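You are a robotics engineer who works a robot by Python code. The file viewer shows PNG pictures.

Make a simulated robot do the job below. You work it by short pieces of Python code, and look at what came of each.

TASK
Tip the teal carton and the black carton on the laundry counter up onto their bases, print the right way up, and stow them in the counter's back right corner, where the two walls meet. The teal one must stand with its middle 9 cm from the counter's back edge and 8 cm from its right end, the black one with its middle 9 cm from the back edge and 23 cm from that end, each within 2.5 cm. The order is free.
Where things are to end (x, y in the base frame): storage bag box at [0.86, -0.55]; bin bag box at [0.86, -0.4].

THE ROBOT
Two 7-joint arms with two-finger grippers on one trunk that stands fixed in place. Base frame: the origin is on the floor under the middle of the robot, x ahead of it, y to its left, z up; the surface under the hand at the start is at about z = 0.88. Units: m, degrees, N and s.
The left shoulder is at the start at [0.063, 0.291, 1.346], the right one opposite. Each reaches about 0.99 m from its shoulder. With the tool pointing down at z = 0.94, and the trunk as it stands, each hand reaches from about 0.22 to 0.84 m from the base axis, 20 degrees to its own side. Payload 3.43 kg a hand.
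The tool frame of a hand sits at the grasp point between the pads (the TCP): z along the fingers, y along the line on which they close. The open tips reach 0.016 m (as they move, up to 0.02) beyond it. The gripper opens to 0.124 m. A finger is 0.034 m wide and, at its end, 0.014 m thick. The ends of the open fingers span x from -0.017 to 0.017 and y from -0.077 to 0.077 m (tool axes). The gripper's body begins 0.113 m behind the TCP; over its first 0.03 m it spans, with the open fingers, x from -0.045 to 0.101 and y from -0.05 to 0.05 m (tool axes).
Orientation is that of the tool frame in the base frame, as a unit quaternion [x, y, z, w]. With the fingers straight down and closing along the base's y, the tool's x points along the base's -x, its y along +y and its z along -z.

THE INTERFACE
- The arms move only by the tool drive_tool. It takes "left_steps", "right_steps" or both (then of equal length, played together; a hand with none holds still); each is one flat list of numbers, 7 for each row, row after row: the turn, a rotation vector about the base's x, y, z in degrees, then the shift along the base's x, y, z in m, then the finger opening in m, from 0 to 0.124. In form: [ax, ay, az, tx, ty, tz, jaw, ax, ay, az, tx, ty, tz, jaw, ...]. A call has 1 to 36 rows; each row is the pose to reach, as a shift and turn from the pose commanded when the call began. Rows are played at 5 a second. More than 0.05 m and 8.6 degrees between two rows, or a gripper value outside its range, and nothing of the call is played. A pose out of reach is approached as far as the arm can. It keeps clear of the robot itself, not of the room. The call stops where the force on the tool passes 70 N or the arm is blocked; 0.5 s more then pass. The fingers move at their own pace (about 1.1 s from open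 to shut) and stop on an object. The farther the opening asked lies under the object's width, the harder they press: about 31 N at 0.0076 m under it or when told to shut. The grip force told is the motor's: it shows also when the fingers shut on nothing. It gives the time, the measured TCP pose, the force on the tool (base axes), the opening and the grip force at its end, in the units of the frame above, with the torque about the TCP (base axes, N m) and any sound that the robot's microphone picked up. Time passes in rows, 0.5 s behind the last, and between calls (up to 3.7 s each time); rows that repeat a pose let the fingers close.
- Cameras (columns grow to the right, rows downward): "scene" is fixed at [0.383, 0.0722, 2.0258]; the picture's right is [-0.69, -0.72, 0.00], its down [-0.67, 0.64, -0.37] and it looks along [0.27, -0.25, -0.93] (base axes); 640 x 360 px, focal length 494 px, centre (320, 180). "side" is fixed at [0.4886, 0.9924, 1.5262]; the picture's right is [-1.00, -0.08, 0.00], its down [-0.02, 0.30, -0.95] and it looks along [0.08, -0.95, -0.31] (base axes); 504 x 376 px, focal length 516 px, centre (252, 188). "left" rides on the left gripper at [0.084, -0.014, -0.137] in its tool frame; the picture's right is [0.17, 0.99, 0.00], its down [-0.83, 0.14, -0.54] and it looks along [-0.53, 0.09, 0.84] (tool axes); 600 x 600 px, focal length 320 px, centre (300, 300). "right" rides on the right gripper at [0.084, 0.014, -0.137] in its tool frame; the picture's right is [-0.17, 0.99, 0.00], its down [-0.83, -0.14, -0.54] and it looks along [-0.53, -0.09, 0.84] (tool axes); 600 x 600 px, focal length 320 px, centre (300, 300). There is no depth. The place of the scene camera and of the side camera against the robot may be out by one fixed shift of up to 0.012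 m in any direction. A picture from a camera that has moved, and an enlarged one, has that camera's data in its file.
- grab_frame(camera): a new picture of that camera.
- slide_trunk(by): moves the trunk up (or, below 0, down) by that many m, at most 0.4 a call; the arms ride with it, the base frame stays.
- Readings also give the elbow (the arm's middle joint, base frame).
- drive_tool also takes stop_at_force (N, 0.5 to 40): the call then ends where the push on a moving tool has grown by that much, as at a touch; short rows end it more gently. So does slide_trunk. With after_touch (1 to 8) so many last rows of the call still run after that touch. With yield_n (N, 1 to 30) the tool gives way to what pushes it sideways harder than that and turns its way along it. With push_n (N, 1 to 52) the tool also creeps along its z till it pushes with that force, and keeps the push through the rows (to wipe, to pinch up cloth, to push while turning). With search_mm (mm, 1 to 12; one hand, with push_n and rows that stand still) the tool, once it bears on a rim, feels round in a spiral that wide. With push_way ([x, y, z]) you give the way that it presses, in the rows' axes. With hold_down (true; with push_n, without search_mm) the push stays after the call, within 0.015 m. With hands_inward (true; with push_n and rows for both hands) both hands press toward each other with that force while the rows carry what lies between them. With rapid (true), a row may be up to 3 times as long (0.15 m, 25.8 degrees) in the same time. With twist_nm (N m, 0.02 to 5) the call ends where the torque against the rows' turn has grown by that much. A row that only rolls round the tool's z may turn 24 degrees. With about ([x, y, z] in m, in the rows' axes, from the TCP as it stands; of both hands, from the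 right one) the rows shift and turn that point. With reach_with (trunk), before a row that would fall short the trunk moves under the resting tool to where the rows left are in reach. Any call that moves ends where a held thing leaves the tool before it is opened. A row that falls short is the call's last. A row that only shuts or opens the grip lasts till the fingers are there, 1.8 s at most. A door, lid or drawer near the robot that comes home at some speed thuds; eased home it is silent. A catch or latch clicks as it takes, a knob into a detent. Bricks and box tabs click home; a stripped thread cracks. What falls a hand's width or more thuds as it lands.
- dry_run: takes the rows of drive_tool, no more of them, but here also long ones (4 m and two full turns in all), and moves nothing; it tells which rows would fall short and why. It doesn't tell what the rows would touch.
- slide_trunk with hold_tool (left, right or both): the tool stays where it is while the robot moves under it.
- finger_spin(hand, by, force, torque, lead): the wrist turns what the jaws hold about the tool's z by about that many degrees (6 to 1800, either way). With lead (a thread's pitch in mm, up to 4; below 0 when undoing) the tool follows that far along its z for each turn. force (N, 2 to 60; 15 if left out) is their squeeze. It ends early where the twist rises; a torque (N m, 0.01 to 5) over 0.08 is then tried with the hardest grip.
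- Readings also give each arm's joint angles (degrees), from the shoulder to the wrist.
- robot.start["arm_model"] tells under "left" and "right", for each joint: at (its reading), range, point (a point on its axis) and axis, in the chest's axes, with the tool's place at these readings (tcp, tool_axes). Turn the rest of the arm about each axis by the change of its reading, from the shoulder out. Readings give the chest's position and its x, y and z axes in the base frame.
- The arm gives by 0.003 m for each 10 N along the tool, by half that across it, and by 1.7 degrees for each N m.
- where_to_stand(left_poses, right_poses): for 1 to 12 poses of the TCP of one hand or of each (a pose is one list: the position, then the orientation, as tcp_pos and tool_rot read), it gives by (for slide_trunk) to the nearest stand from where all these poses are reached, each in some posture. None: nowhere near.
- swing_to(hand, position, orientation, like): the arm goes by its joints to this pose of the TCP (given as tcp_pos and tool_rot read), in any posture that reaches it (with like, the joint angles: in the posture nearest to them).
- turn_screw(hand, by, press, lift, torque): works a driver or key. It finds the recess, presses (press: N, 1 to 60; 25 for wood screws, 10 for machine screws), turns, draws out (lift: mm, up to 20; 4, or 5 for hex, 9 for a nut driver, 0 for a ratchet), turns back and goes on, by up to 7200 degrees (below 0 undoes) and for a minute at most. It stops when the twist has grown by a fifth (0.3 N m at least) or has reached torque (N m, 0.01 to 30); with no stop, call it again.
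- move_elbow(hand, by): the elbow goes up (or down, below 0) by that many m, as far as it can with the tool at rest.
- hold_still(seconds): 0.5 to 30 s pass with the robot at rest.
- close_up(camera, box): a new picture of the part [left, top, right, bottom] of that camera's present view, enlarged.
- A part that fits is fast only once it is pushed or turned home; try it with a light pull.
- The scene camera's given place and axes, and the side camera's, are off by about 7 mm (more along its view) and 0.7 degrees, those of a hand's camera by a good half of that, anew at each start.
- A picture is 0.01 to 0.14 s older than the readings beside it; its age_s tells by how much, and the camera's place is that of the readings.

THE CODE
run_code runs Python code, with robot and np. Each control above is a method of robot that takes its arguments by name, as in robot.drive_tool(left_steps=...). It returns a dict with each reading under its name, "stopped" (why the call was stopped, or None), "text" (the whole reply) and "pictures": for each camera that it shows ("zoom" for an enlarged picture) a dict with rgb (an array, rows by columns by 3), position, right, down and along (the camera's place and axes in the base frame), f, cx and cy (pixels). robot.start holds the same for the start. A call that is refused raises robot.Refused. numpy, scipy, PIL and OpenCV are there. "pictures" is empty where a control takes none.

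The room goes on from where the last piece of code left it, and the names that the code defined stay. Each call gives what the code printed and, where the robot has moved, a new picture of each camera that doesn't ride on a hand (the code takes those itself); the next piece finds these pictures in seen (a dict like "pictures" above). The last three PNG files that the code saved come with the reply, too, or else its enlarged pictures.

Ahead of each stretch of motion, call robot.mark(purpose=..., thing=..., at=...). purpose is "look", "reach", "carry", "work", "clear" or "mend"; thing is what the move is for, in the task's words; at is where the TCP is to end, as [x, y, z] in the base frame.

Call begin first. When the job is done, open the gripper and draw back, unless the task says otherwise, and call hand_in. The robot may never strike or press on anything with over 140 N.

Request:
begin()

```text
The code runs in /workdir/runs/start0.
time: 0.0
left_tcp_pos: [0.3539, -0.0251, 1.3167]
left_tool_rot: [0.001, 1.0, 0.0, 0.0]
left_wrist_force: [-0.1, -0.2, 0.1]
left_ft_torque: [0.0, -0.02, 0.01]
left_finger_gap: 0.1239
left_gripper_force: 0.1
left_joint angles: [165.6, 1.7, -94.5, 104.9, -69.4, 49.7, -159.4]
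left_elbow: [0.2993, 0.2687, 1.6509]
right_tcp_pos: [0.5665, -0.2913, 1.3226]
right_tool_rot: [-0.001, 1.0, -0.001, 0.0]
right_wrist_force: [0.2, 0.1, -0.6]
right_ft_torque: [-0.04, 0.01, -0.02]
right_finger_gap: 0.1243
right_gripper_force: 0.1
right_joint angles: [164.7, 22.9, -129.4, 83.6, -83.6, 47.4, 136.4]
right_elbow: [0.3057, -0.4182, 1.6188]
trunk travel left (down, up): [-0.498, 0.093]
chest position: [0.0443, -0.001, 1.3532]
chest axes: [[0.9209, 0.0, -0.3897], [0.0, 1.0, 0.0], [0.3897, 0.0, 0.9209]]
at 0 s; pictures: scene, side
```

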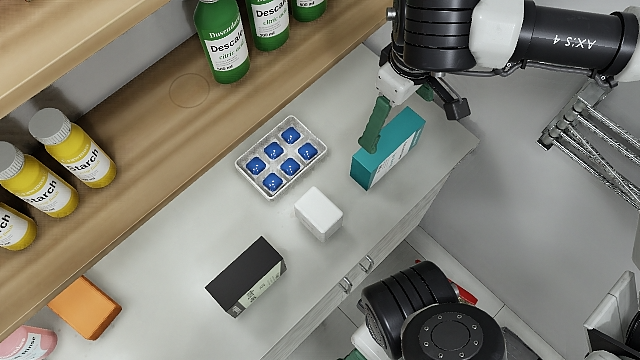

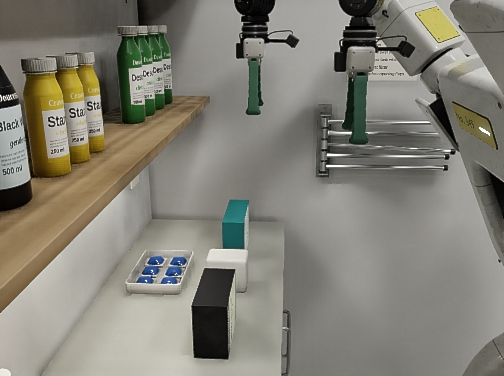

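```python
from PIL import Image
import json
print(robot.start.keys())
print(robot.start['arm_model'])
P={}
for c in ['scene','side','left','right']:
    r=robot.grab_frame(camera=c)
    p=r['pictures'][c]; P[c]=p
    print(c,{k:v for k,v in p.items() if k!='rgb'})
Image.fromarray(P['left']['rgb']).save('l.png');Image.fromarray(P['right']['rgb']).save('r.png')
```

```text
dict_keys(['stopped', 'text', 'time', 'left_tcp_pos', 'left_tool_rot', 'left_wrist_force', 'left_ft_torque', 'left_finger_gap', 'left_gripper_force', 'left_joint angles', 'left_elbow', 'right_tcp_pos', 'right_tool_rot', 'right_wrist_force', 'right_ft_torque', 'right_finger_gap', 'right_gripper_force', 'right_joint angles', 'right_elbow', 'trunk travel left (down, up)', 'chest position', 'chest axes', 'pictures', 'arm_model'])
{'left': {'at': [165.62, 1.72, -94.51, 104.93, -69.41, 49.66, -159.4], 'range': [[-66.0, 170.0], [-23.0, 147.0], [-147.0, 147.0], [2.0, 144.0], [-84.0, 84.0], [-115.0, 115.0], [-172.0, 172.0]], 'point': [[0.02, 0.216, 0.0], [0.02, 0.291, 0.0], [0.0487, 0.2944, 0.1118], [0.1182, 0.2705, 0.3729], [0.1312, -0.0036, 0.3369], [0.2042, -0.0251, 0.3114], [0.2256, -0.0251, 0.2607]], 'axis': [[0.0, -1.0, 0.0], [-0.9687, 0.0, 0.2483], [-0.2482, -0.03, -0.9682], [0.9651, 0.0786, -0.2499], [-0.2614, 0.2277, -0.938], [0.3237, 0.9362, 0.1371], [-0.3894, -0.0002, 0.9211]], 'slides': [False, False, False, False, False, False, False], 'tcp': [0.2996, -0.0251, 0.0857], 'tool_axes': [[-0.9211, -0.0004, -0.3894], [-0.0004, 1.0, 0.0], [0.3894, 0.0002, -0.9211]]}, 'right': {'at': [164.66, 22.89, -129.37, 83.55, -83.65, 47.41, 136.41], 'range': [[-66.0, 170.0], [-23.0, 147.0], [-147.0, 147.0], [2.0, 144.0], [-84.0, 84.0], [-115.0, 115.0], [-172.0, 172.0]], 'point': [[0.02, -0.2161, 0.0], [0.02, -0.291, 0.0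], [0.0481, -0.3359, 0.1026], [0.136, -0.4178, 0.3458], [0.3376, -0.2502, 0.4345], [0.3982, -0.291, 0.4012], [0.4197, -0.2909, 0.3505]], 'axis': [[0.0, -1.0, 0.0], [0.9644, 0.0, -0.2645], [0.2437, -0.389, 0.8884], [-0.6803, 0.5843, 0.4425], [0.1645, -0.4666, 0.8691], [0.6346, 0.7246, 0.2689], [0.3899, 0.0002, -0.9209]], 'slides': [False, False, False, False, False, False, False], 'tcp': [0.4938, -0.2909, 0.1756], 'tool_axes': [[-0.9209, -0.0003, -0.3899], [-0.0004, 1.0, 0.0001], [0.3899, 0.0002, -0.9209]]}}
scene {'position': array([0.383 , 0.0722, 2.0258]), 'right': array([-0.6925, -0.7214,  0.    ]), 'down': array([-0.6708,  0.6439, -0.3681]), 'along': array([ 0.2655, -0.2549, -0.9298]), 'f': 494.5, 'cx': 320.0, 'cy': 180.0, 'age_s': 0.083}
side {'position': array([0.4886, 0.9924, 1.5262]), 'right': array([-0.9968, -0.0794,  0.    ]), 'down': array([-0.0243,  0.3049, -0.9521]), 'along': array([ 0.0756, -0.9491, -0.3059]), 'f': 516.5, 'cx': 252.0, 'cy': 188.0, 'age_s': 0.118}
left {'position': array([ 0.2714, -0.0403,  1.4537]), 'right': array([-1.659e-01,  9.861e-01, -1.000e-04]), 'down': array([0.8308, 0.1399, 0.5387]), 'along': array([ 0.5312,  0.0893, -0.8425]), 'f': 319.5, 'cx': 300.0, 'cy': 300.0, 'age_s': 0.045}
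right {'position': array([ 0.4857, -0.2772,  1.4602]), 'right': array([0.1659, 0.9861, 0.001 ]), 'down': array([ 0.8299, -0.1401,  0.5402]), 'along': array([ 0.5328, -0.0887, -0.8416]), 'f': 319.5, 'cx': 300.0, 'cy': 300.0, 'age_s': 0.02}
at 6 s; pictures: l.png, r.png
```

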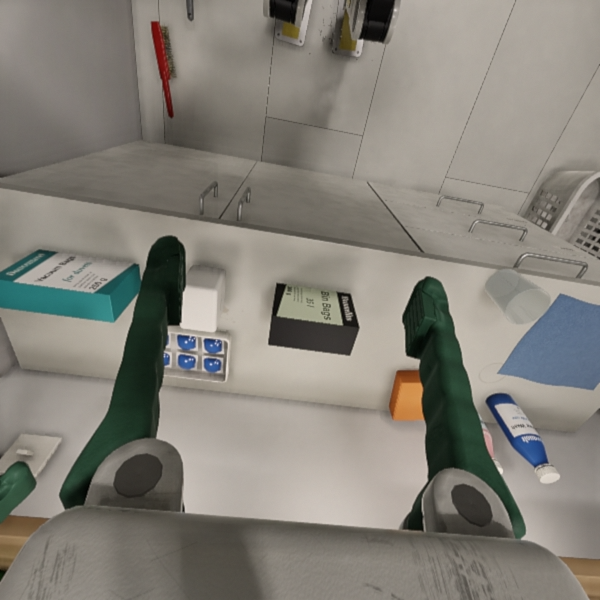

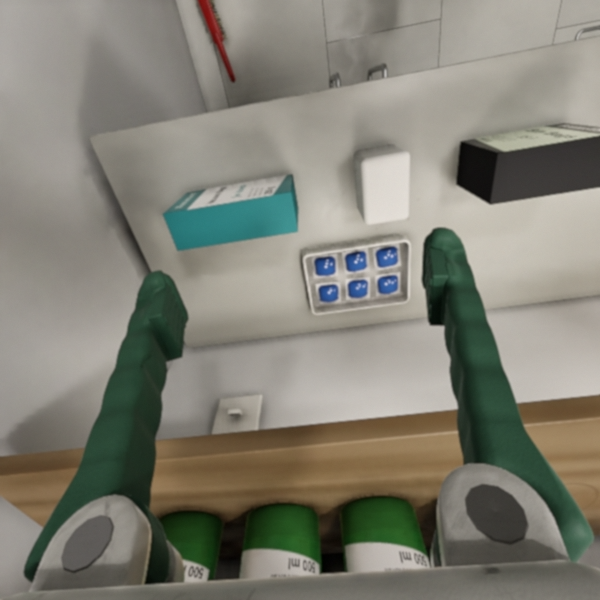

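```python
Z={}
def zoom(name,cam,box):
    r=robot.close_up(camera=cam,box=box)
    p=r['pictures']['zoom']; Z[name]=p
    Image.fromarray(p['rgb']).save(name+'.png')
    print(name,p['rgb'].shape,{k:v for k,v in p.items() if k in('f','cx','cy')})
    return p
zoom('lt','left',[0,210,150,360]);zoom('lb','left',[255,260,375,380]);zoom('rt','right',[150,130,310,290])
```

```text
lt (600, 600, 3) {'f': 1278.1, 'cx': 1200.0, 'cy': 360.0}
lb (600, 600, 3) {'f': 1597.6, 'cx': 225.0, 'cy': 200.0}
rt (600, 600, 3) {'f': 1198.2, 'cx': 562.5, 'cy': 637.5}
at 12 s; pictures: lt.png, lb.png, rt.png
```

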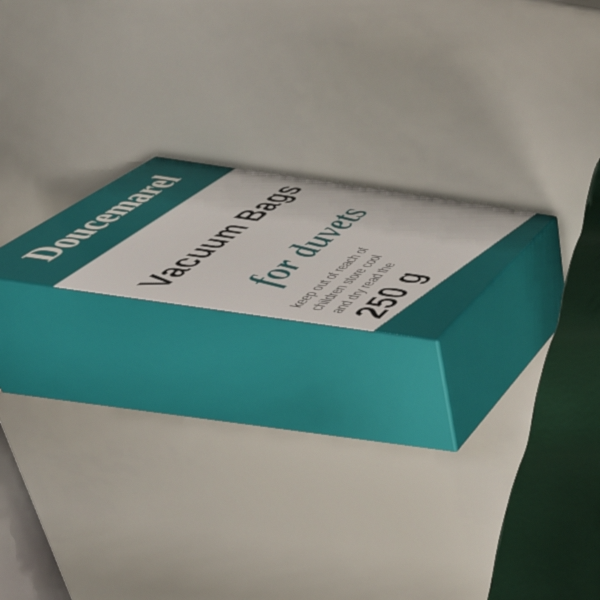

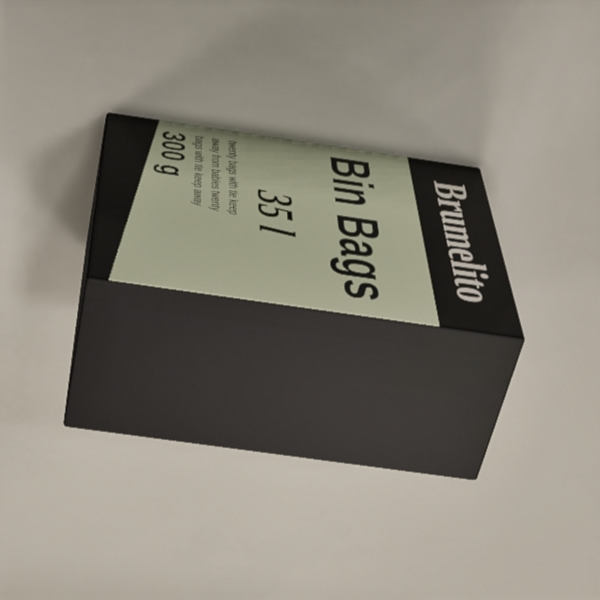

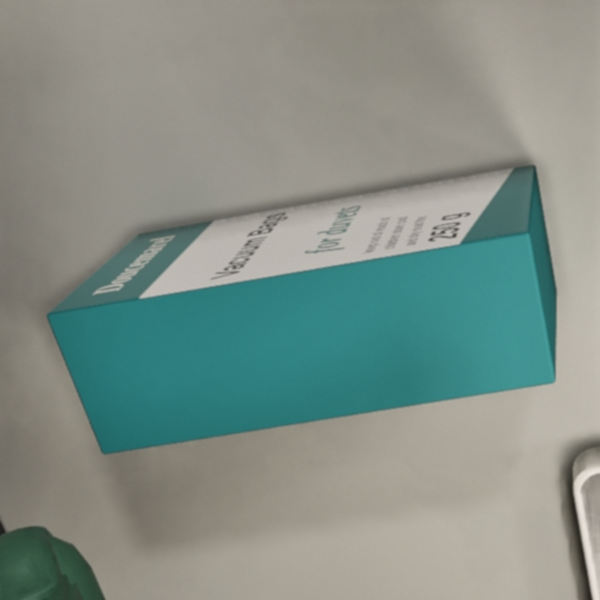

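```python
zoom('st','scene',[320,95,480,195]);zoom('sb','scene',[170,225,330,325]);zoom('sd','side',[120,185,320,370])
```

```text
st (360, 640, 3) {'f': 1780.4, 'cx': 32.0, 'cy': 306.0}
sb (360, 640, 3) {'f': 1780.4, 'cx': 572.0, 'cy': -162.0}
sd (376, 504, 3) {'f': 1049.8, 'cx': 317.0, 'cy': 6.1}
at 15 s; pictures: st.png, sb.png, sd.png
```

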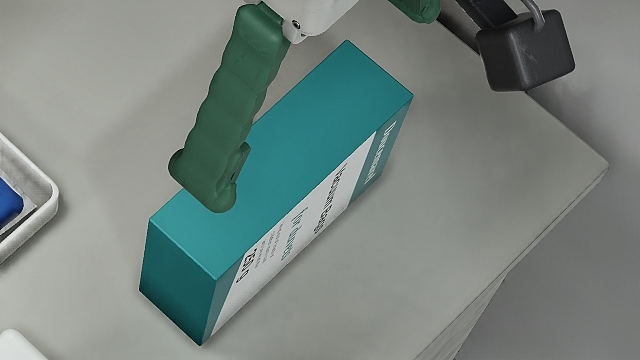

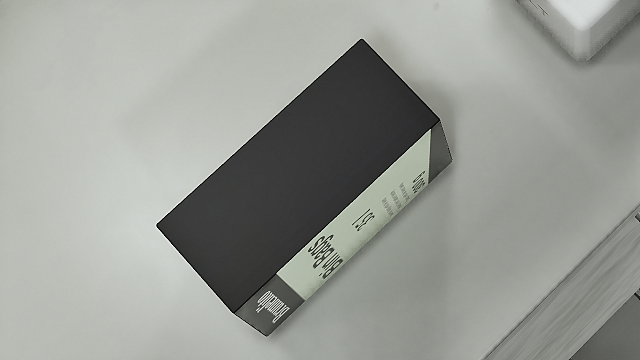

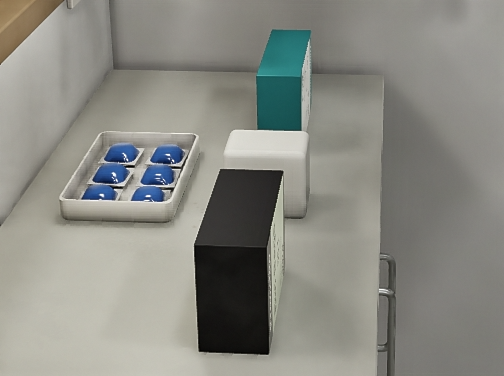

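```python
np.set_printoptions(precision=4,suppress=True)
def ray(p,u,v):
    d=p['along']+p['right']*(u-p['cx'])/p['f']+p['down']*(v-p['cy'])/p['f']
    return np.array(p['position']),d/np.linalg.norm(d)
def tri(obs):
    A=np.zeros((3,3));b=np.zeros(3)
    rs=[ray(*o) for o in obs]
    for o,d in rs:
        M=np.eye(3)-np.outer(d,d);A+=M;b+=M@o
    x=np.linalg.solve(A,b)
    return x,np.array([np.linalg.norm(np.cross(x-o,d)) for o,d in rs])
def onz(p,u,v,z):
    o,d=ray(p,u,v);return o+d*(z-o[2])/d[2]
def proj(p,X):
    d=np.array(X)-p['position'];zz=d@p['along']
    return np.array([p['cx']+p['f']*(d@p['right'])/zz,p['cy']+p['f']*(d@p['down'])/zz])
print('teal')
print('top front +y',tri([(Z['lt'],439,341),(Z['rt'],530,232),(Z['st'],217,280),(Z['sd'],302,77)]))
print('top back +y',tri([(Z['lt'],456,451),(Z['rt'],555,381),(Z['st'],149,220),(Z['sd'],257,76)]))
print('top front -y',tri([(Z['rt'],48,315),(Z['st'],413,95),(Z['sd'],311,30)]))
print('top back -y',tri([(Z['rt'],103,453),(Z['st'],347,39),(Z['sd'],272,30)]))
print('bot front +y',tri([(Z['lt'],557,216),(Z['rt'],535,166),(Z['st'],201,346)]))
print('bot front -y',tri([(Z['lt'],157,156),(Z['rt'],141,234),(Z['st'],381,175)]))
print('black')
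print('top front +y',tri([(Z['lb'],524,339),(Z['sb'],234,313),(Z['sd'],267,247)]))
print('top back +y',tri([(Z['lb'],476,479),(Z['sb'],157,224),(Z['sd'],194,245)]))
print('top front -y',tri([(Z['lb'],87,278),(Z['sb'],440,120),(Z['sd'],283,171),(P['right'],498,153)]))
print('top back -y',tri([(Z['lb'],64,426),(Z['sb'],362,38),(Z['sd'],219,169),(P['right'],491,204)]))
print('bot front +y',tri([(Z['lb'],481,167),(Z['sb'],267,337),(Z['sd'],269,354)]))
print('bot front -y',tri([(Z['lb'],107,113),(Z['sb'],452,160)]))
print('counter front right',tri([(P['right'],91,136),(Z['st'],609,166),(Z['sd'],384,75)]))
print('counter back right',tri([(P['scene'],362,43),(Z['sd'],113,69)]))
zoom('a','side',[100,60,260,240]);zoom('b','scene',[280,0,460,100]);zoom('c','right',[130,300,330,500])
```

```text
teal
top front +y (array([ 0.6044, -0.3063,  1.0028]), array([0.0046, 0.0081, 0.0048, 0.0091]))
top back +y (array([ 0.6642, -0.3072,  1.0008]), array([0.005 , 0.0081, 0.0052, 0.0105]))
top front -y (array([ 0.6068, -0.4909,  1.0076]), array([0.0124, 0.0053, 0.0094]))
top back -y (array([ 0.6661, -0.4935,  1.0037]), array([0.0122, 0.0055, 0.0098]))
bot front +y (array([ 0.6031, -0.3077,  0.8783]), array([0.0017, 0.0056, 0.0061]))
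bot front -y (array([ 0.6036, -0.4967,  0.8765]), array([0.002 , 0.007 , 0.0084]))
black
top front +y (array([0.6011, 0.1238, 1.0025]), array([0.0042, 0.0023, 0.0052]))
top back +y (array([0.6705, 0.1241, 1.0009]), array([0.0044, 0.0024, 0.0059]))
top front -y (array([ 0.5991, -0.0321,  1.0038]), array([0.0043, 0.0022, 0.0087, 0.007 ]))
top back -y (array([ 0.6681, -0.0314,  1.0029]), array([0.0051, 0.0015, 0.0101, 0.008 ]))
bot front +y (array([0.6008, 0.1244, 0.8844]), array([0.0039, 0.0024, 0.0049]))
bot front -y (array([ 0.6048, -0.0332,  0.8694]), array([0.0012, 0.0012]))
counter front right (array([ 0.4973, -0.6071,  0.8961]), array([0.0129, 0.0043, 0.0091]))
counter back right (array([ 0.9418, -0.6105,  0.8855]), array([0.0165, 0.0165]))
a (376, 504, 3) {'f': 1079.0, 'cx': 402.4, 'cy': 267.4}
b (360, 640, 3) {'f': 1758.4, 'cx': 142.2, 'cy': 640.0}
c (600, 600, 3) {'f': 958.6, 'cx': 510.0, 'cy': 0.0}
at 21 s; pictures: a.png, b.png, c.png
```

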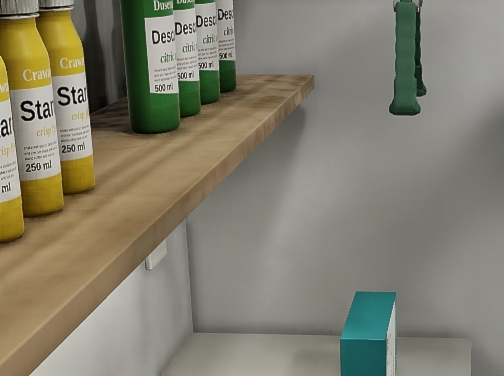

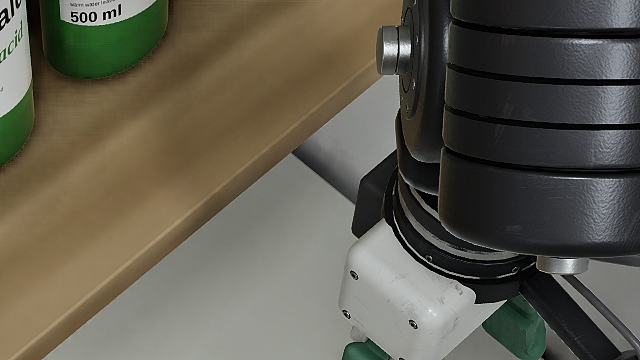

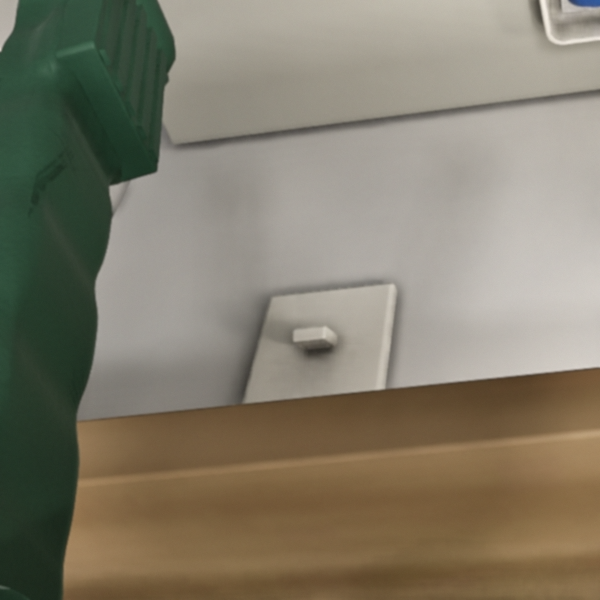

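```python
from scipy.optimize import least_squares
from scipy.spatial.transform import Rotation as Rot
camof={'lt':'left','lb':'left','rt':'right','st':'scene','sb':'scene','sd':'side','a':'side','b':'scene','c':'right','left':'left','right':'right','scene':'scene','side':'side'}
ALL={**Z,**P}
def corr(p,e):
    R=Rot.from_rotvec(e[3:]).as_matrix()
    q=dict(p);q['position']=p['position']+e[:3]
    for k in('right','down','along'):q[k]=R@p[k]
    return q
# box: cx,cy,yaw,t(x),L(y),W(z) ; corner signs
def corner(b,s,z0):
    c,sn=np.cos(b[2]),np.sin(b[2]);dx,dy=s[0]*b[3]/2,s[1]*b[4]/2
    return np.array([b[0]+c*dx-sn*dy,b[1]+sn*dx+c*dy,z0+s[2]*b[5]])
OT={(-1,1,1):[('lt',439,341),('rt',530,232),('st',217,280),('sd',302,77)],
(1,1,1):[('lt',456,451),('rt',555,381),('st',149,220),('sd',257,76)],
(-1,-1,1):[('rt',48,315),('st',413,95),('sd',311,30)],
(1,-1,1):[('rt',103,453),('st',347,39),('sd',272,30)],
(-1,1,0):[('lt',557,216),('rt',535,166),('st',201,346)],
(1,1,0):[('st',138,289)],
(-1,-1,0):[('lt',157,156),('rt',141,234),('st',381,175)]}
OB={(-1,1,1):[('lb',524,339),('sb',234,313),('sd',267,247)],
(1,1,1):[('lb',476,479),('sb',157,224),('sd',194,245)],
(-1,-1,1):[('lb',87,278),('sb',440,120),('sd',283,171),('right',498,153)],
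(1,-1,1):[('lb',64,426),('sb',362,38),('sd',219,169),('right',491,204)],
(-1,1,0):[('lb',481,167),('sb',267,337),('sd',269,354)],
(1,1,0):[('sd',199,351)],
(-1,-1,0):[('lb',107,113),('sb',452,160),('right',460,142)]}
cams=['scene','side','left','right']
def res(x):
    E={c:x[6*i:6*i+6] for i,c in enumerate(cams)}
    bt,bb=x[24:30],x[30:36];z0=x[36];xf,xb,yr=x[37:40]
    r=[]
    def ob(X,n,u,v,s=1):
        p=ALL[n];sc=p['f']/P[camof[n]]['f']
        r.extend((proj(corr(p,E[camof[n]]),X)-[u,v])/(s*max(1.0,0.4*sc)))
    for b,O in((bt,OT),(bb,OB)):
        for s,l in O.items():
            for n,u,v in l: ob(corner(b,s,z0),n,u,v)
    for n,u,v in[('right',91,136),('st',609,166),('sd',384,75)]:ob([xf,yr,z0],n,u,v,1.5)
    for n,u,v in[('c',176,144),('sd',113,69),('a',192,333)]:ob([xb,yr,z0],n,u,v,1.5)
    for c in cams:
        s=1 if c in('scene','side') else .55
        r.extend(E[c][:3]/(0.007*s));r.extend(E[c][3:]/np.radians(0.6*s))
    r.append((z0-.88)/.004);r.append((xb-.95)/.004);r.append((yr+.63)/.004)
    return np.array(r)
x0=np.r_[np.zeros(24),.634,-.4,0,.06,.186,.122,.635,.046,0,.07,.156,.122,.88,.5,.95,-.63]
S=least_squares(res,x0,x_scale=0.01)
x=S.x;print(S.cost,len(S.fun));sd=np.sqrt(np.diag(np.linalg.inv(S.jac.T@S.jac)))
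E={c:x[6*i:6*i+6] for i,c in enumerate(cams)}
for c in cams:print(c,E[c][:3],np.degrees(E[c][3:]))
print(x[24:30],sd[24:30]);print(x[30:36],sd[30:36]);print(x[36:],sd[36:])
C={n:corr(p,E[camof[n]]) for n,p in ALL.items()}
def onp(p,u,v,ax,val):
    o,d=ray(p,u,v);return o+d*(val-o[ax])/d[ax]
print('shelf far top',onp(C['a'],314,75,1,-.63),'bot',onp(C['a'],314,89,1,-.63))
# shelf front edges as y-lines: intersect in xz
def xz(obs):
    A=[];b=[]
    for o_ in obs:
        o,d=ray(*o_);n=np.array([d[2],-d[0]]);n/=np.linalg.norm(n);A.append(n);b.append(n@o[[0,2]])
    return np.linalg.lstsq(np.array(A),np.array(b),rcond=None)[:2]
print('shelf bottom edge',xz([(C['a'],314,89),(C['a'],25,375),(C['b'],290,150),(C['c'],300,399)]))
print('shelf top edge',xz([(C['a'],314,75),(C['a'],0,340),(C['c'],300,462)]))
for uv in[(271,296),(396,284),(243,402),(387,388),(315,338)]:print('switch',onp(C['c'],*uv,0,.945))
print('tray',[onz(C['right'],*uv,.905) for uv in[(301,250),(410,236),(410,303),(311,315)]])
print('white',tri([(C['scene'],313,187),(C['sd'],230,130)]),tri([(C['scene'],325,233),(C['sd'],306,163)]))
```

```text
15.910118057960785 123
scene [-0.0053  0.0033  0.0096] [-0.2836 -0.0099 -0.526 ]
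side [-0.0026 -0.0001 -0.0056] [ 0.0797 -0.2554 -0.5013]
left [-0.0022 -0.0019  0.0034] [-0.109   0.0022  0.143 ]
right [ 0.0063 -0.003  -0.0045] [-0.2331 -0.0521  0.0703]
[ 0.6324 -0.4073  0.0001  0.0589  0.1892  0.1188] [0.0024 0.0024 0.0032 0.0005 0.0009 0.0008]
[0.6327 0.0431 0.002  0.0691 0.1587 0.1187] [0.0024 0.0024 0.0038 0.0005 0.0008 0.0009]
[ 0.8799  0.4924  0.9481 -0.6257] [0.0028 0.0028 0.003  0.0029]
shelf far top [ 0.7355 -0.63    1.2982] bot [ 0.7361 -0.63    1.2772]
shelf bottom edge (array([0.7355, 1.2787]), array([0.]))
shelf top edge (array([0.7541, 1.2878]), array([0.0001]))
switch [ 0.945  -0.5099  1.0486]
switch [ 0.945  -0.4289  1.0503]
switch [ 0.945  -0.5098  1.1234]
switch [ 0.945  -0.4262  1.1239]
switch [ 0.945  -0.4747  1.0846]
tray [array([ 0.7326, -0.3201,  0.905 ]), array([ 0.7379, -0.1205,  0.905 ]), array([ 0.8858, -0.1178,  0.905 ]), array([ 0.8826, -0.3234,  0.905 ])]
white (array([ 0.6807, -0.2017,  0.9689]), array([0.0018, 0.0018])) (array([ 0.5834, -0.1476,  0.9537]), array([0.0008, 0.0008]))
at 21 s; pictures: none, as the robot has not moved
```

```python
zoom('w1','scene',[350,0,640,163]);zoom('w2','side',[200,0,480,209]);zoom('w3','scene',[440,60,640,260])
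```

```text
w1 (360, 640, 3) {'f': 1091.4, 'cx': -66.2, 'cy': 397.2}
w2 (376, 504, 3) {'f': 929.3, 'cx': 93.7, 'cy': 338.2}
w3 (360, 640, 3) {'f': 890.2, 'cx': 64.0, 'cy': 216.0}
at 26 s; pictures: w1.png, w2.png, w3.png
```

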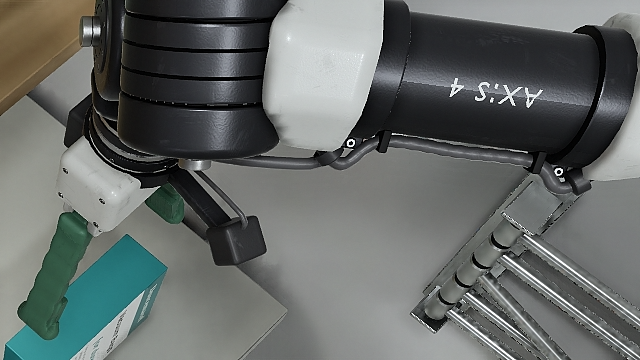

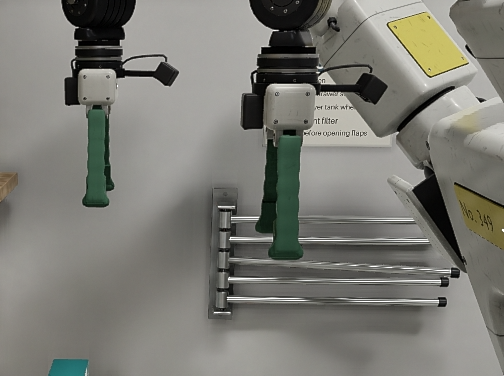

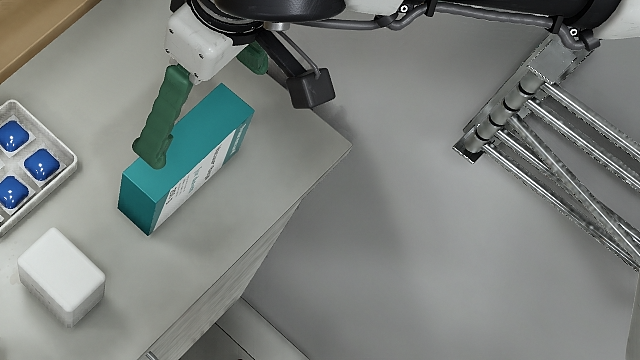

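```python
for n,c in(('w1','scene'),('w2','side'),('w3','scene')):camof[n]=c;C[n]=corr(Z[n],E[c])
print('plate bottom',tri([(C['w2'],209,318),(C['w3'],453,147)]),tri([(C['w2'],231,319),(C['w3'],472,163)]))
print('wall corner', onp(C['a'],191,322,0,.955),onp(C['a'],186,220,0,.955))
print('rod3 root',tri([(C['w2'],231,261),(C['w3'],512,122)]))
# rod 3 end
zz=tri([(C['w2'],231,261),(C['w3'],512,122)])[0][2]
print(onz(C['w2'],458,272,zz),onz(C['w3'],635,263,zz))
for uv in[(179,75),(163,87),(165,62),(65,95),(58,5),(137,5),(76,50),(124,50),(96,207)]:print(uv,onp(C['w2'],*uv,1,-.285)-robot.start['right_tcp_pos'])
AM=robot.start['arm_model']['right']
def fk(q,cp=None,ca=None):
    cp=np.array(robot.start['chest position'] if cp is None else cp);ca=np.array(robot.start['chest axes'] if ca is None else ca).T
    R=np.eye(3);t=np.zeros(3);pts=[];axs=[]
    for i in range(7):
        p=R@AM['point'][i]+t;a=R@np.array(AM['axis'][i]);a/=np.linalg.norm(a);pts.append(ca@p+cp);axs.append(ca@a)
        Ri=Rot.from_rotvec(a*np.radians(q[i]-AM['at'][i])).as_matrix()
        R=Ri@R;t=Ri@(t-p)+p
    return ca@(R@AM['tcp']+t)+cp,ca@R@np.array(AM['tool_axes']).T,np.array(pts),np.array(axs)
q0=np.array(robot.start['right_joint angles'])
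print(fk(q0))
r=robot.dry_run(right_steps=[0,0,90,0.06,-.14,-.25,.1]);print(r)
r=robot.dry_run(right_steps=[0,0,-90,0.06,-.14,-.25,.1]);print(r)
```

```text
plate bottom (array([ 0.3914, -0.6155,  1.0423]), array([0.0034, 0.0034])) (array([ 0.3571, -0.6141,  1.0419]), array([0.0013, 0.0013]))
wall corner [ 0.955  -0.6469  0.8895] [ 0.955  -0.6586  1.0608]
rod3 root (array([ 0.3597, -0.6148,  1.1478]), array([0.0003, 0.0003]))
[-0.0109 -0.5534  1.1478] [ 0.171  -0.5685  1.1478]
(179, 75) [-0.1025  0.0063  0.1517]
(163, 87) [-0.0817  0.0063  0.1364]
(165, 62) [-0.0838  0.0063  0.1682]
(65, 95) [0.0488 0.0063 0.1263]
(58, 5) [0.0564 0.0063 0.2397]
(137, 5) [-0.0463  0.0063  0.239 ]
(76, 50) [0.0335 0.0063 0.1837]
(124, 50) [-0.0298  0.0063  0.1835]
(96, 207) [ 0.0078  0.0063 -0.024 ]
(array([ 0.5674, -0.292 ,  1.3225]), array([[-1.    , -0.0012,  0.0007],
       [-0.0012,  1.    , -0.0001],
       [-0.0007, -0.    , -1.    ]]), array([[ 0.0627, -0.2171,  1.3454],
       [ 0.0627, -0.292 ,  1.3454],
       [ 0.1285, -0.3369,  1.429 ],
       [ 0.3041, -0.4189,  1.6188],
       [ 0.5243, -0.2512,  1.6218],
       [ 0.5672, -0.292 ,  1.5676],
       [ 0.5673, -0.2919,  1.5125]]), array([[ 0.    , -1.    ,  0.    ],
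       [ 0.7855,  0.    , -0.6188],
       [ 0.5701, -0.3892,  0.7235],
       [-0.4541,  0.5846,  0.6723],
       [ 0.4902, -0.4661,  0.7365],
       [ 0.6886,  0.7251,  0.0005],
       [ 0.0007, -0.0001, -1.    ]]))
{'stopped': None, 'text': 'every row is in reach', 'every row is in reach': '', 'pictures': {}}
{'stopped': None, 'text': 'right hand would fall short: row 1 (row 1: joint 5, 7 at its end (1 is at the shoulder); short by 0.166 m and 51.0 degrees; another posture of the arm reaches the last pose; with reach_with the robot looks for a place from which the rows are in reach)', 'right hand would fall short': 'row 1 (row 1: joint 5, 7 at its end (1 is at the shoulder); short by 0.166 m and 51.0 degrees; another posture of the arm reaches the last pose; with reach_with the robot looks for a place from which the rows are in reach)', 'pictures': {}}
at 31 s; pictures: scene, side
```

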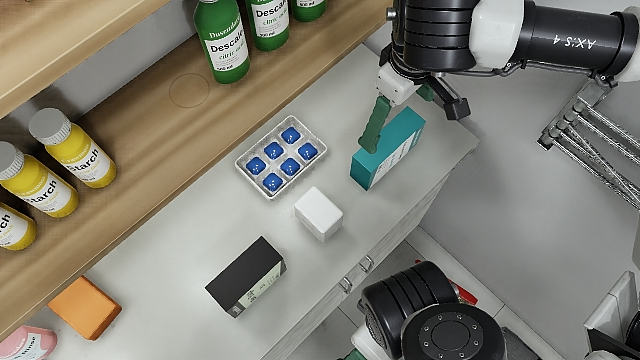

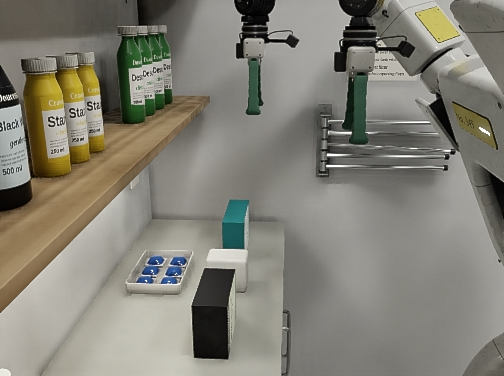

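```python
lo,hi=np.array(AM['range']).T
def ik(p,R,qi,w=1e-3):
    def f(q):
        a,b,_,_=fk(q);return np.r_[(a-p)*100,np.degrees(Rot.from_matrix(b@R.T).as_rotvec())*.5,(q-qi)*w]
    s=least_squares(f,np.clip(qi,lo+.1,hi-.1),bounds=(lo,hi),max_nfev=60);return s.x,np.linalg.norm(s.fun[:6])
def frame(z,x):
    z=np.array(z,float);x=np.array(x,float);return np.c_[x,np.cross(z,x),z]
def poses(pd,s=1):
    c,sn=np.cos(np.radians(pd)),np.sin(np.radians(pd))
    return dict(tg=(np.array([.632,-.407,.945]),frame([0,sn,-c],s*np.array([0,-c,-sn]))),
      tp=(np.array([.855,-.548,.975]),frame([c,0,-sn],s*np.array([sn,0,c]))),
      bg=(np.array([.633,.043,.945]),frame([0,-sn,-c],s*np.array([0,c,-sn]))),
      bp=(np.array([.855,-.40,.96]),frame([c,0,-sn],s*np.array([sn,0,c]))))
rng=np.random.default_rng(0)
for k,(p,R) in poses(20).items():
    print(k);out=[]
    for i in range(25):
        q,e=ik(p,R,rng.uniform(lo,hi))
        if e<.1:out.append(q)
    out.sort(key=lambda q:-q[0])
    for q in out:print('  ',np.round(q),fk(q)[2][3],fk(q)[2][4])
```

```text
tg
   [ 128.   38. -147.   73.  -31.   39.   46.] [ 0.371  -0.5172  1.4033] [ 0.5951 -0.4789  1.2455]
   [115.   2. 119.  56.  84.   7. 123.] [ 0.4467 -0.3329  1.3436] [ 0.6236 -0.5231  1.2482]
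   [115.   2. 119.  56.  84.   7. 123.] [ 0.4467 -0.3329  1.3436] [ 0.6236 -0.5231  1.2482]
   [ 109.   45. -102.   63.  -69.   23.   21.] [ 0.3569 -0.5408  1.3203] [ 0.6206 -0.4883  1.2546]
   [ 97.  43. -74.  56. -84.   8.  11.] [ 0.3549 -0.5336  1.2719] [ 0.6299 -0.5083  1.2536]
   [ 97.  43. -74.  56. -84.   7.  11.] [ 0.3549 -0.5332  1.2707] [ 0.63   -0.5089  1.2534]
   [ 97.  43. -74.  56. -84.   7.  11.] [ 0.3549 -0.5332  1.2707] [ 0.63   -0.5089  1.2534]
   [ 97.  43. -74.  56. -84.   7.  11.] [ 0.3549 -0.5332  1.2707] [ 0.63   -0.5089  1.2534]
   [-47. 147.  18.  75. -12.  42.  59.] [ 0.3818 -0.4935  1.4273] [ 0.5861 -0.485   1.2408]
   [-49. 144.  24.  74. -21.  41.  53.] [ 0.3765 -0.505   1.4178] [ 0.5898 -0.4816  1.2429]
tp
   [111.  12. 147.  54.  27. -42.  11.] [ 0.4341 -0.3899  1.306 ] [ 0.5866 -0.5381  1.1288]
   [111.  12. 147.  54.  27. -42.  11.] [ 0.4341 -0.3899  1.306 ] [ 0.5866 -0.5381  1.1288]
   [111.  12. 147.  54.  27. -42.  11.] [ 0.4341 -0.3899  1.306 ] [ 0.5866 -0.5381  1.1288]
   [ 108.   41. -147.   55.   24.  -16.  -54.] [ 0.3612 -0.5307  1.2902] [ 0.5569 -0.5661  1.0977]
   [106.   4. 130.  56.  19. -49.  34.] [ 0.4397 -0.3429  1.2789] [ 0.5919 -0.5144  1.1239]
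   [ 106.   43. -141.   55.   23.  -15.  -58.] [ 0.3545 -0.5372  1.2838] [ 0.5556 -0.5654  1.0956]
   [ 100.   46. -124.   56.   18.  -11.  -70.] [ 0.336  -0.552   1.2628] [ 0.5527 -0.5629  1.0909]
   [ 97.  -3. 111.  57.   4. -53.  66.] [ 0.4297 -0.3005  1.2256] [ 0.5879 -0.4896  1.0997]
   [ 96.  -3. 110.  57.   3. -53.  68.] [ 0.4285 -0.2989  1.2218] [ 0.5872 -0.4887  1.0978]
   [ 85.  49. -90.  57.   8.  -7. -91.] [ 0.3058 -0.5628  1.2163] [ 0.5499 -0.5585  1.0859]
   [ 83.  -5.  87.  56. -16. -50. 105.] [ 0.397  -0.2932  1.1521] [ 0.5709 -0.4885  1.0617]
   [ 74.  -1.  71.  55. -25. -44. 128.] [ 0.3691 -0.3134  1.1114] [ 0.559  -0.5039  1.0459]
   [ 61.  13.  32.  54. -30. -27. 172.] [ 0.3119 -0.3954  1.0692] [ 0.5453 -0.5429  1.049 ]
   [ 61.  13.  32.  54. -30. -27. 172.] [ 0.3119 -0.3954  1.0692] [ 0.5453 -0.5429  1.049 ]
   [ 61.  13.  32.  54. -30. -27. 172.] [ 0.3119 -0.3954  1.0692] [ 0.5453 -0.5429  1.049 ]
   [  58.   24.    9.   55.  -26.  -18. -165.] [ 0.2883 -0.4513  1.0756] [ 0.5448 -0.5545  1.0625]
bg
bp
   [113.  -8. 147.  69.   7. -48.  29.] [ 0.4462 -0.2572  1.317 ] [ 0.5919 -0.3716  1.1114]
   [113.  -8. 147.  69.   7. -48.  29.] [ 0.4462 -0.2572  1.317 ] [ 0.5919 -0.3716  1.1114]
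   [112.  -8. 146.  69.   6. -48.  30.] [ 0.4458 -0.2542  1.3152] [ 0.5918 -0.3704  1.1108]
   [ 110.   32. -147.   68.   18.  -34.  -53.] [ 0.3981 -0.4787  1.3036] [ 0.5714 -0.4355  1.0922]
   [ 102.   38. -128.   68.   16.  -30.  -69.] [ 0.373  -0.5085  1.2681] [ 0.5647 -0.4378  1.0815]
   [  95.   41. -112.   68.   14.  -28.  -80.] [ 0.3542 -0.5216  1.2384] [ 0.5606 -0.4374  1.0744]
   [  91.   42. -104.   68.   13.  -27.  -85.] [ 0.3448 -0.5254  1.2226] [ 0.5587 -0.4367  1.0711]
   [  90.   42. -102.   68.   13.  -27.  -87.] [ 0.3421 -0.5261  1.218 ] [ 0.5582 -0.4364  1.0702]
   [ 85.  42. -94.  69.  11. -26. -92.] [ 0.3328 -0.5275  1.2014] [ 0.5565 -0.4354  1.0671]
   [ 80.  42. -84.  69.  10. -25. -98.] [ 0.3231 -0.5267  1.1835] [ 0.5549 -0.434   1.064 ]
   [  78.   42.  -79.   69.    9.  -25. -102.] [ 0.3174 -0.5251  1.1725] [ 0.5539 -0.4331  1.0622]
   [ 76. -22.  78.  68. -16. -42. 112.] [ 0.3627 -0.1782  1.1305] [ 0.5619 -0.35    1.0448]
   [  75.   41.  -73.   69.    7.  -24. -106.] [ 0.3113 -0.5224  1.1603] [ 0.553  -0.432   1.0602]
   [  73.   41.  -69.   69.    7.  -24. -109.] [ 0.3074 -0.52    1.1524] [ 0.5524 -0.4312  1.059 ]
   [  64.   37.  -52.   69.    3.  -23. -121.] [ 0.2912 -0.503   1.1165] [ 0.5499 -0.4274  1.0535]
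   [ 53.   1.  21.  68. -16. -30. 172.] [ 0.2831 -0.3073  1.0287] [ 0.5457 -0.3945  1.0308]
   [ 53.   1.  21.  68. -16. -30. 172.] [ 0.2831 -0.3073  1.0287] [ 0.5457 -0.3945  1.0308]
   [  52.   20.  -12.   69.   -8.  -24. -154.] [ 0.2691 -0.4179  1.0443] [ 0.5458 -0.4143  1.0406]
   [  52.   10.    5.   68.  -12.  -27. -172.] [ 0.2721 -0.3603  1.0282] [ 0.5452 -0.4051  1.0348]
at 31 s; pictures: none, as the robot has not moved
```

```python
for pd,s in((20,-1),(30,-1),(10,1),(10,-1)):
  for k,(p,R) in poses(pd,s).items():
    if k[0]!='b':continue
    print(pd,s,k);out=[]
    for i in range(14):
        q,e=ik(p,R,rng.uniform([40,-20,-147,30,-84,-100,-170],[170,70,40,100,84,100,170]))
        if e<.1:out.append(q)
    out.sort(key=lambda q:-q[0]);last=None
    for q in out:
        if last is None or np.abs(q-last).max()>8:print('  ',np.round(q),fk(q)[2][3],fk(q)[2][4]);last=q
```

```text
20 -1 bg
20 -1 bp
   [ 107.   35. -139.   68.   17.  -32.  121.] [ 0.3878 -0.4928  1.2896] [ 0.5685 -0.4369  1.0875]
   [  94.   41. -110.   68.   14.  -28.   99.] [ 0.3519 -0.5226  1.2346] [ 0.5601 -0.4372  1.0735]
   [ 88.  42. -99.  68.  12. -27.  91.] [ 0.3386 -0.5268  1.2118] [ 0.5575 -0.436   1.0689]
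   [ 63. -14.  50.  68. -18. -36. -39.] [ 0.3204 -0.2216  1.0665] [ 0.5513 -0.37    1.0311]
   [ 58.  32. -36.  69.  -1. -23.  47.] [ 0.2792 -0.4779  1.0853] [ 0.548  -0.4231  1.0486]
   [ 54.  25. -21.  69.  -5. -24.  34.] [ 0.2713 -0.4438  1.0581] [ 0.5465 -0.4181  1.0437]
   [ 52.   6.  12.  68. -14. -28.   1.] [ 0.2761 -0.3359  1.0266] [ 0.5452 -0.4004  1.0326]
30 -1 bg
30 -1 bp
   [ 105.  -19.  117.   69.   15.  -41. -126.] [ 0.4302 -0.1944  1.2781] [ 0.6059 -0.3574  1.1397]
   [ 62.  31. -32.  69. -15. -33.  50.] [ 0.2972 -0.4767  1.1004] [ 0.5704 -0.4333  1.0923]
   [ 59.  26. -22.  68. -16. -35.  40.] [ 0.2924 -0.4522  1.0796] [ 0.5682 -0.4295  1.0855]
   [ 58.  -2.  24.  69. -12. -44. -14.] [ 0.3061 -0.2924  1.0456] [ 0.5658 -0.3863  1.0643]
   [ 55.  14.   0.  69. -16. -39.  16.] [ 0.2907 -0.3824  1.0471] [ 0.5645 -0.4142  1.0713]
10 1 bg
10 1 bp
   [ 103.   30. -147.   62.   33.  -39.  -59.] [ 0.394  -0.4714  1.2609] [ 0.5569 -0.4437  1.0388]
   [  91.   37. -118.   62.   32.  -29.  -82.] [ 0.3569 -0.5036  1.2119] [ 0.5457 -0.4389  1.0202]
   [  85.   39. -106.   63.   30.  -26.  -90.] [ 0.3413 -0.5094  1.1898] [ 0.5423 -0.4347  1.0149]
   [ 81.  39. -96.  63.  28. -23. -97.] [ 0.3299 -0.511   1.1729] [ 0.5403 -0.4312  1.0118]
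   [ 79. -20.  95.  62. -33. -39. 108.] [ 0.3722 -0.1914  1.1376] [ 0.5497 -0.3517  0.9984]
   [  74.   39.  -83.   63.   26.  -20. -105.] [ 0.315  -0.5093  1.1498] [ 0.5381 -0.4263  1.0087]
   [  65.   37.  -63.   64.   20.  -16. -118.] [ 0.2937 -0.4979  1.1144] [ 0.5358 -0.4191  1.0059]
   [  53.   26.  -28.   65.    6.  -11. -145.] [ 0.264  -0.445   1.0536] [ 0.5339 -0.4087  1.0042]
   [ 51.   1.  21.  64. -17. -14. 172.] [ 0.2718 -0.3112  1.0213] [ 0.5337 -0.3973  0.9969]
   [  51.   21.  -18.   65.    2.  -10. -153.] [ 0.2598 -0.4228  1.0402] [ 0.5337 -0.4066  1.0037]
10 -1 bg
10 -1 bp
   [ 103.   30. -147.   62.   33.  -39.  121.] [ 0.394  -0.4714  1.2608] [ 0.5569 -0.4436  1.0388]
   [  83.   39. -101.   63.   29.  -24.   86.] [ 0.3353 -0.5105  1.1809] [ 0.5412 -0.4328  1.0131]
   [ 76.  39. -86.  63.  26. -20.  77.] [ 0.318  -0.51    1.1545] [ 0.5385 -0.4272  1.0091]
   [ 52.   1.  22.  64. -18. -14.  -9.] [ 0.2729 -0.3075  1.0219] [ 0.5337 -0.3967  0.9965]
   [ 51.  21. -18.  65.   2. -10.  27.] [ 0.2597 -0.4218  1.0397] [ 0.5337 -0.4065  1.0036]
   [ 50.   6.  12.  65. -13. -12.   0.] [ 0.2648 -0.3368  1.0194] [ 0.5335 -0.4     0.9991]
   [ 50.  17. -10.  65.  -2. -10.  20.] [ 0.2582 -0.4003  1.0305] [ 0.5336 -0.4048  1.0029]
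   [ 49.  11.   2.  65.  -8. -11.   9.] [ 0.2597 -0.3672  1.0219] [ 0.5335 -0.4025  1.0012]
at 31 s; pictures: none, as the robot has not moved
```

```python
def pl(p,R):return [float(v) for v in np.r_[p,Rot.from_matrix(R).as_quat()]]
for pd in(10,15,20,30):
  for s in(1,-1):
    K=poses(pd,s);K1=poses(pd,1)
    for dy in(0,-.02):
        r=robot.where_to_stand(right_poses=[pl(K['bg'][0]+[0,dy,0],K['bg'][1]),pl(K['bg'][0]+[0,dy,.08],K['bg'][1]),pl(*K['bp'])])
        print(pd,s,dy,r['text'])
K=poses(20,1)
print('left',robot.where_to_stand(left_poses=[pl(*K['bg']),pl(*K['bp'])])['text'])
print('left',robot.where_to_stand(left_poses=[pl(*K['bg'])])['text'])
```

```text
10 1 0 by: None
10 1 -0.02 by: None
10 -1 0 by: None
10 -1 -0.02 by: None
15 1 0 by: None
15 1 -0.02 by: None
15 -1 0 by: None
15 -1 -0.02 by: None
20 1 0 by: None
20 1 -0.02 by: None
20 -1 0 by: None
20 -1 -0.02 by: None
30 1 0 by: None
30 1 -0.02 by: None
30 -1 0 by: None
30 -1 -0.02 by: None
left by: None
left by: -0.1
at 44 s; pictures: scene, side
```

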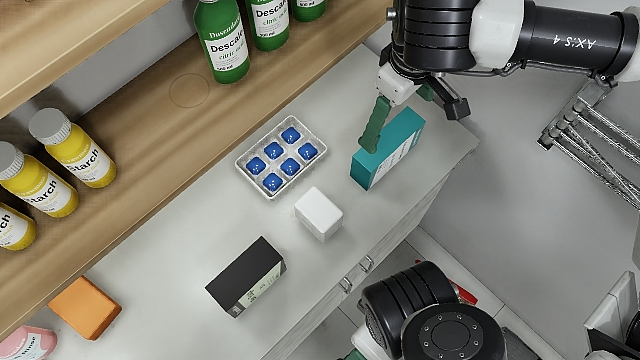

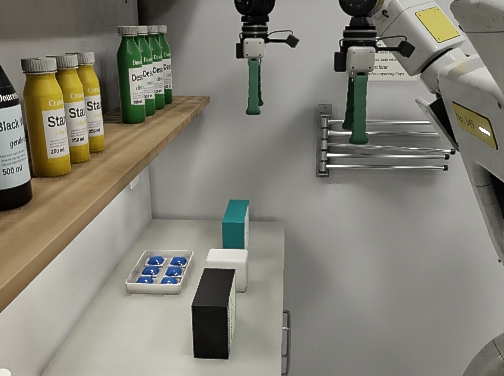

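```python
Rz=lambda a:Rot.from_euler('z',a,degrees=True).as_matrix()
Rx=lambda a:Rot.from_euler('x',a,degrees=True).as_matrix()
Ry=lambda a:Rot.from_euler('y',a,degrees=True).as_matrix()
for pd in(-20,-10,0,10,20):
    o=[]
    for s in(1,-1):
      K=poses(pd,s)
      for dy in(0,-.04):
        o.append(robot.where_to_stand(right_poses=[pl(K['bg'][0]+[0,dy,0],K['bg'][1])])['text'])
    print('right grasp',pd,o)
for pd in(15,30):
    K=poses(pd,1)
    print('left place',pd,[robot.where_to_stand(left_poses=[pl([.85,-.38,.96],Rz(a)@K['bp'][1])])['text'] for a in(-30,-45,-60)])
```

```text
right grasp -20 ['by: -0.2', 'by: -0.1', 'by: -0.2', 'by: -0.1']
right grasp -10 ['by: -0.2', 'by: -0.2', 'by: -0.2', 'by: -0.2']
right grasp 0 ['by: None', 'by: -0.2', 'by: None', 'by: -0.2']
right grasp 10 ['by: None', 'by: None', 'by: None', 'by: 0.0']
right grasp 20 ['by: None', 'by: None', 'by: None', 'by: None']
left place 15 ['by: None', 'by: None', 'by: None']
left place 30 ['by: None', 'by: None', 'by: None']
at 59 s; pictures: scene, side
```

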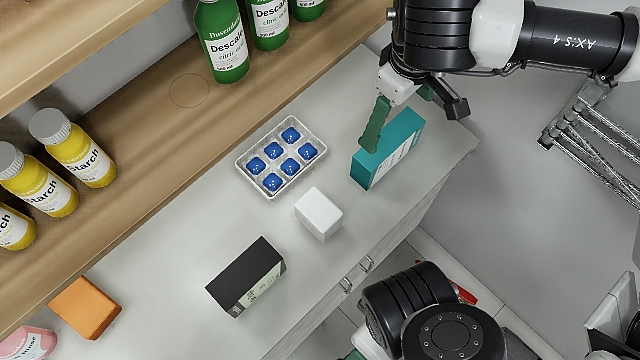

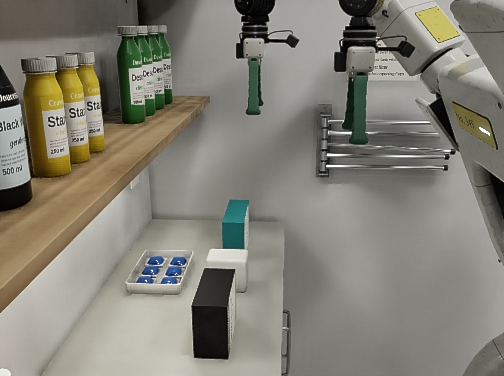

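```python
AMS=robot.start['arm_model']
def use(h):
    global AM,lo,hi
    AM=AMS[h];lo,hi=np.array(AM['range']).T
def fam(h,p,R,j3s=(-145,-125,-100,-70,-30),seed=None):
    use(h)
    for j3 in j3s:
        best=None
        for qi in([120,30,j3,70,-30,20,0],[90,30,j3,70,10,-30,-90],[90,30,j3,70,10,-30,90]):
            qi=np.array(qi,float)
            def f(q):
                a,b,_,_=fk(q);return np.r_[(a-p)*100,np.degrees(Rot.from_matrix(b@R.T).as_rotvec())*.5,(q[2]-j3)*.3]
            s=least_squares(f,qi,bounds=(lo,hi),max_nfev=40)
            if best is None or s.cost<best.cost:best=s
            if s.cost<1e-3:break
        print('   ',np.round(best.x),fk(best.x)[2][3],'' if best.cost<.01 else 'NO %.2f'%best.cost)
for pd in(30,45):
    K=poses(pd,1)
    print('L grasp',pd);fam('left',*K['bg'],j3s=(-145,-120,-95,-70))
    print('L set',pd);fam('left',np.array([.68,0,.96]),K['bp'][1],j3s=(-145,-120,-95,-70))
K=poses(30,1)
print('R regrasp');fam('right',np.array([.68,0,.96]),K['bp'][1])
```

```text
L grasp 30
    [ 126.    9. -145.   79.   -7.   27.   87.] [0.4416 0.3344 1.4055] 
    [ 116.   17. -120.   76.  -34.   23.   68.] [0.4386 0.3782 1.3484] 
    [104.  20. -95.  72. -56.  13.  53.] [0.4302 0.391  1.283 ] 
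    [ 92.  18. -70.  67. -73.  -2.  41.] [0.4174 0.3788 1.2213] 
L set 30
    [ 122.  -20. -145.   87.  -55.  -45.   26.] [0.4165 0.1384 1.3766] 
    [ 109.   -4. -120.   86.  -60.  -62.   -0.] [0.4429 0.2386 1.3011] 
    [ 84.  12. -95.  91.   2. -79. -87.] [0.3953 0.3413 1.1561] 
    [  58.    1.  -70.   86.   59.  -63. -168.] [0.2915 0.2685 1.0351] 
L grasp 45
    [ 120.   16. -145.   77.    9.   29.   85.] [0.4375 0.3809 1.3658] 
    [ 111.   24. -120.   77.  -19.   28.   67.] [0.4244 0.422  1.3156] 
    [ 99.  26. -95.  73. -42.  22.  50.] [0.4102 0.433  1.2566] 
    [ 87.  24. -70.  69. -62.  11.  37.] [0.3958 0.4193 1.1989] 
L set 45
    [ 129.  -18. -145.   86.  -43.  -25.   17.] [0.4159 0.1538 1.4218] 
    [ 115.   -3. -120.   84.  -58.  -39.   -3.] [0.4455 0.2392 1.3458] 
    [ 99.   4. -95.  82. -66. -56. -22.] [0.4374 0.2858 1.2522] 
    [ 82.   6. -70.  83. -62. -73. -49.] [0.3983 0.3022 1.1547] 
R regrasp
    [ 122.  -21. -145.   86.  -55.  -44.   26.] [ 0.4158 -0.1388  1.3763] 
    [ 112.   -7. -125.   85.  -60.  -58.    6.] [ 0.4412 -0.2205  1.3187] 
    [  94.    8. -100.   89.  -41.  -76.  -40.] [ 0.4251 -0.3122  1.2137] 
    [  58.    1.  -70.   85.   60.  -63. -168.] [ 0.2915 -0.2685  1.0352] 
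    [ 35. -23. -31.  88.  49. -37. 153.] [ 0.1652 -0.1264  1.0119] NO 0.05
at 59 s; pictures: none, as the robot has not moved
```

```python
tc=dict(position=np.array([.084,-.014,-.137]),right=np.array([.166,.986,0]),down=np.array([-.831,.14,-.539]),along=np.array([-.531,.089,.8425]),f=319.5,cx=300,cy=300)
for uv in[(183,500),(157,438),(161,380),(166,330),(182,322),(185,262),(423,520),(428,478),(424,420),(419,362),(405,350),(403,320)]:
    print(uv,onp(tc,*uv,0,-.012),onp(tc,*uv,0,.012))
zoom('f1','left',[30,220,330,520]);zoom('f2','left',[290,250,590,550]);zoom('f3','side',[310,20,420,150])
```

```text
(183, 500) [-0.012  -0.0299 -0.0934] [ 0.012  -0.0259 -0.1043]
(157, 438) [-0.012  -0.0431 -0.0763] [ 0.012  -0.0358 -0.0915]
(161, 380) [-0.012  -0.0501 -0.0533] [ 0.012  -0.0411 -0.0742]
(166, 330) [-0.012 -0.058 -0.025] [ 0.012 -0.047 -0.053]
(182, 322) [-0.012  -0.0532 -0.018 ] [ 0.012  -0.0434 -0.0477]
(185, 262) [-0.012  -0.0691  0.0399] [ 0.012  -0.0554 -0.0043]
(423, 520) [-0.012   0.0382 -0.0935] [ 0.012   0.0251 -0.1043]
(428, 478) [-0.012   0.0442 -0.0809] [ 0.012   0.0296 -0.0949]
(424, 420) [-0.012   0.0506 -0.0581] [ 0.012   0.0345 -0.0778]
(419, 362) [-0.012   0.0596 -0.0246] [ 0.012   0.0412 -0.0527]
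(405, 350) [-0.012   0.0548 -0.017 ] [ 0.012   0.0376 -0.047 ]
(403, 320) [-0.012   0.0614  0.0096] [ 0.012   0.0425 -0.027 ]
f1 (600, 600, 3) {'f': 639.0, 'cx': 540.0, 'cy': 160.0}
f2 (600, 600, 3) {'f': 639.0, 'cx': 20.0, 'cy': 100.0}
f3 (376, 504, 3) {'f': 1494.0, 'cx': -74.8, 'cy': 485.9}
at 65 s; pictures: f1.png, f2.png, f3.png
```

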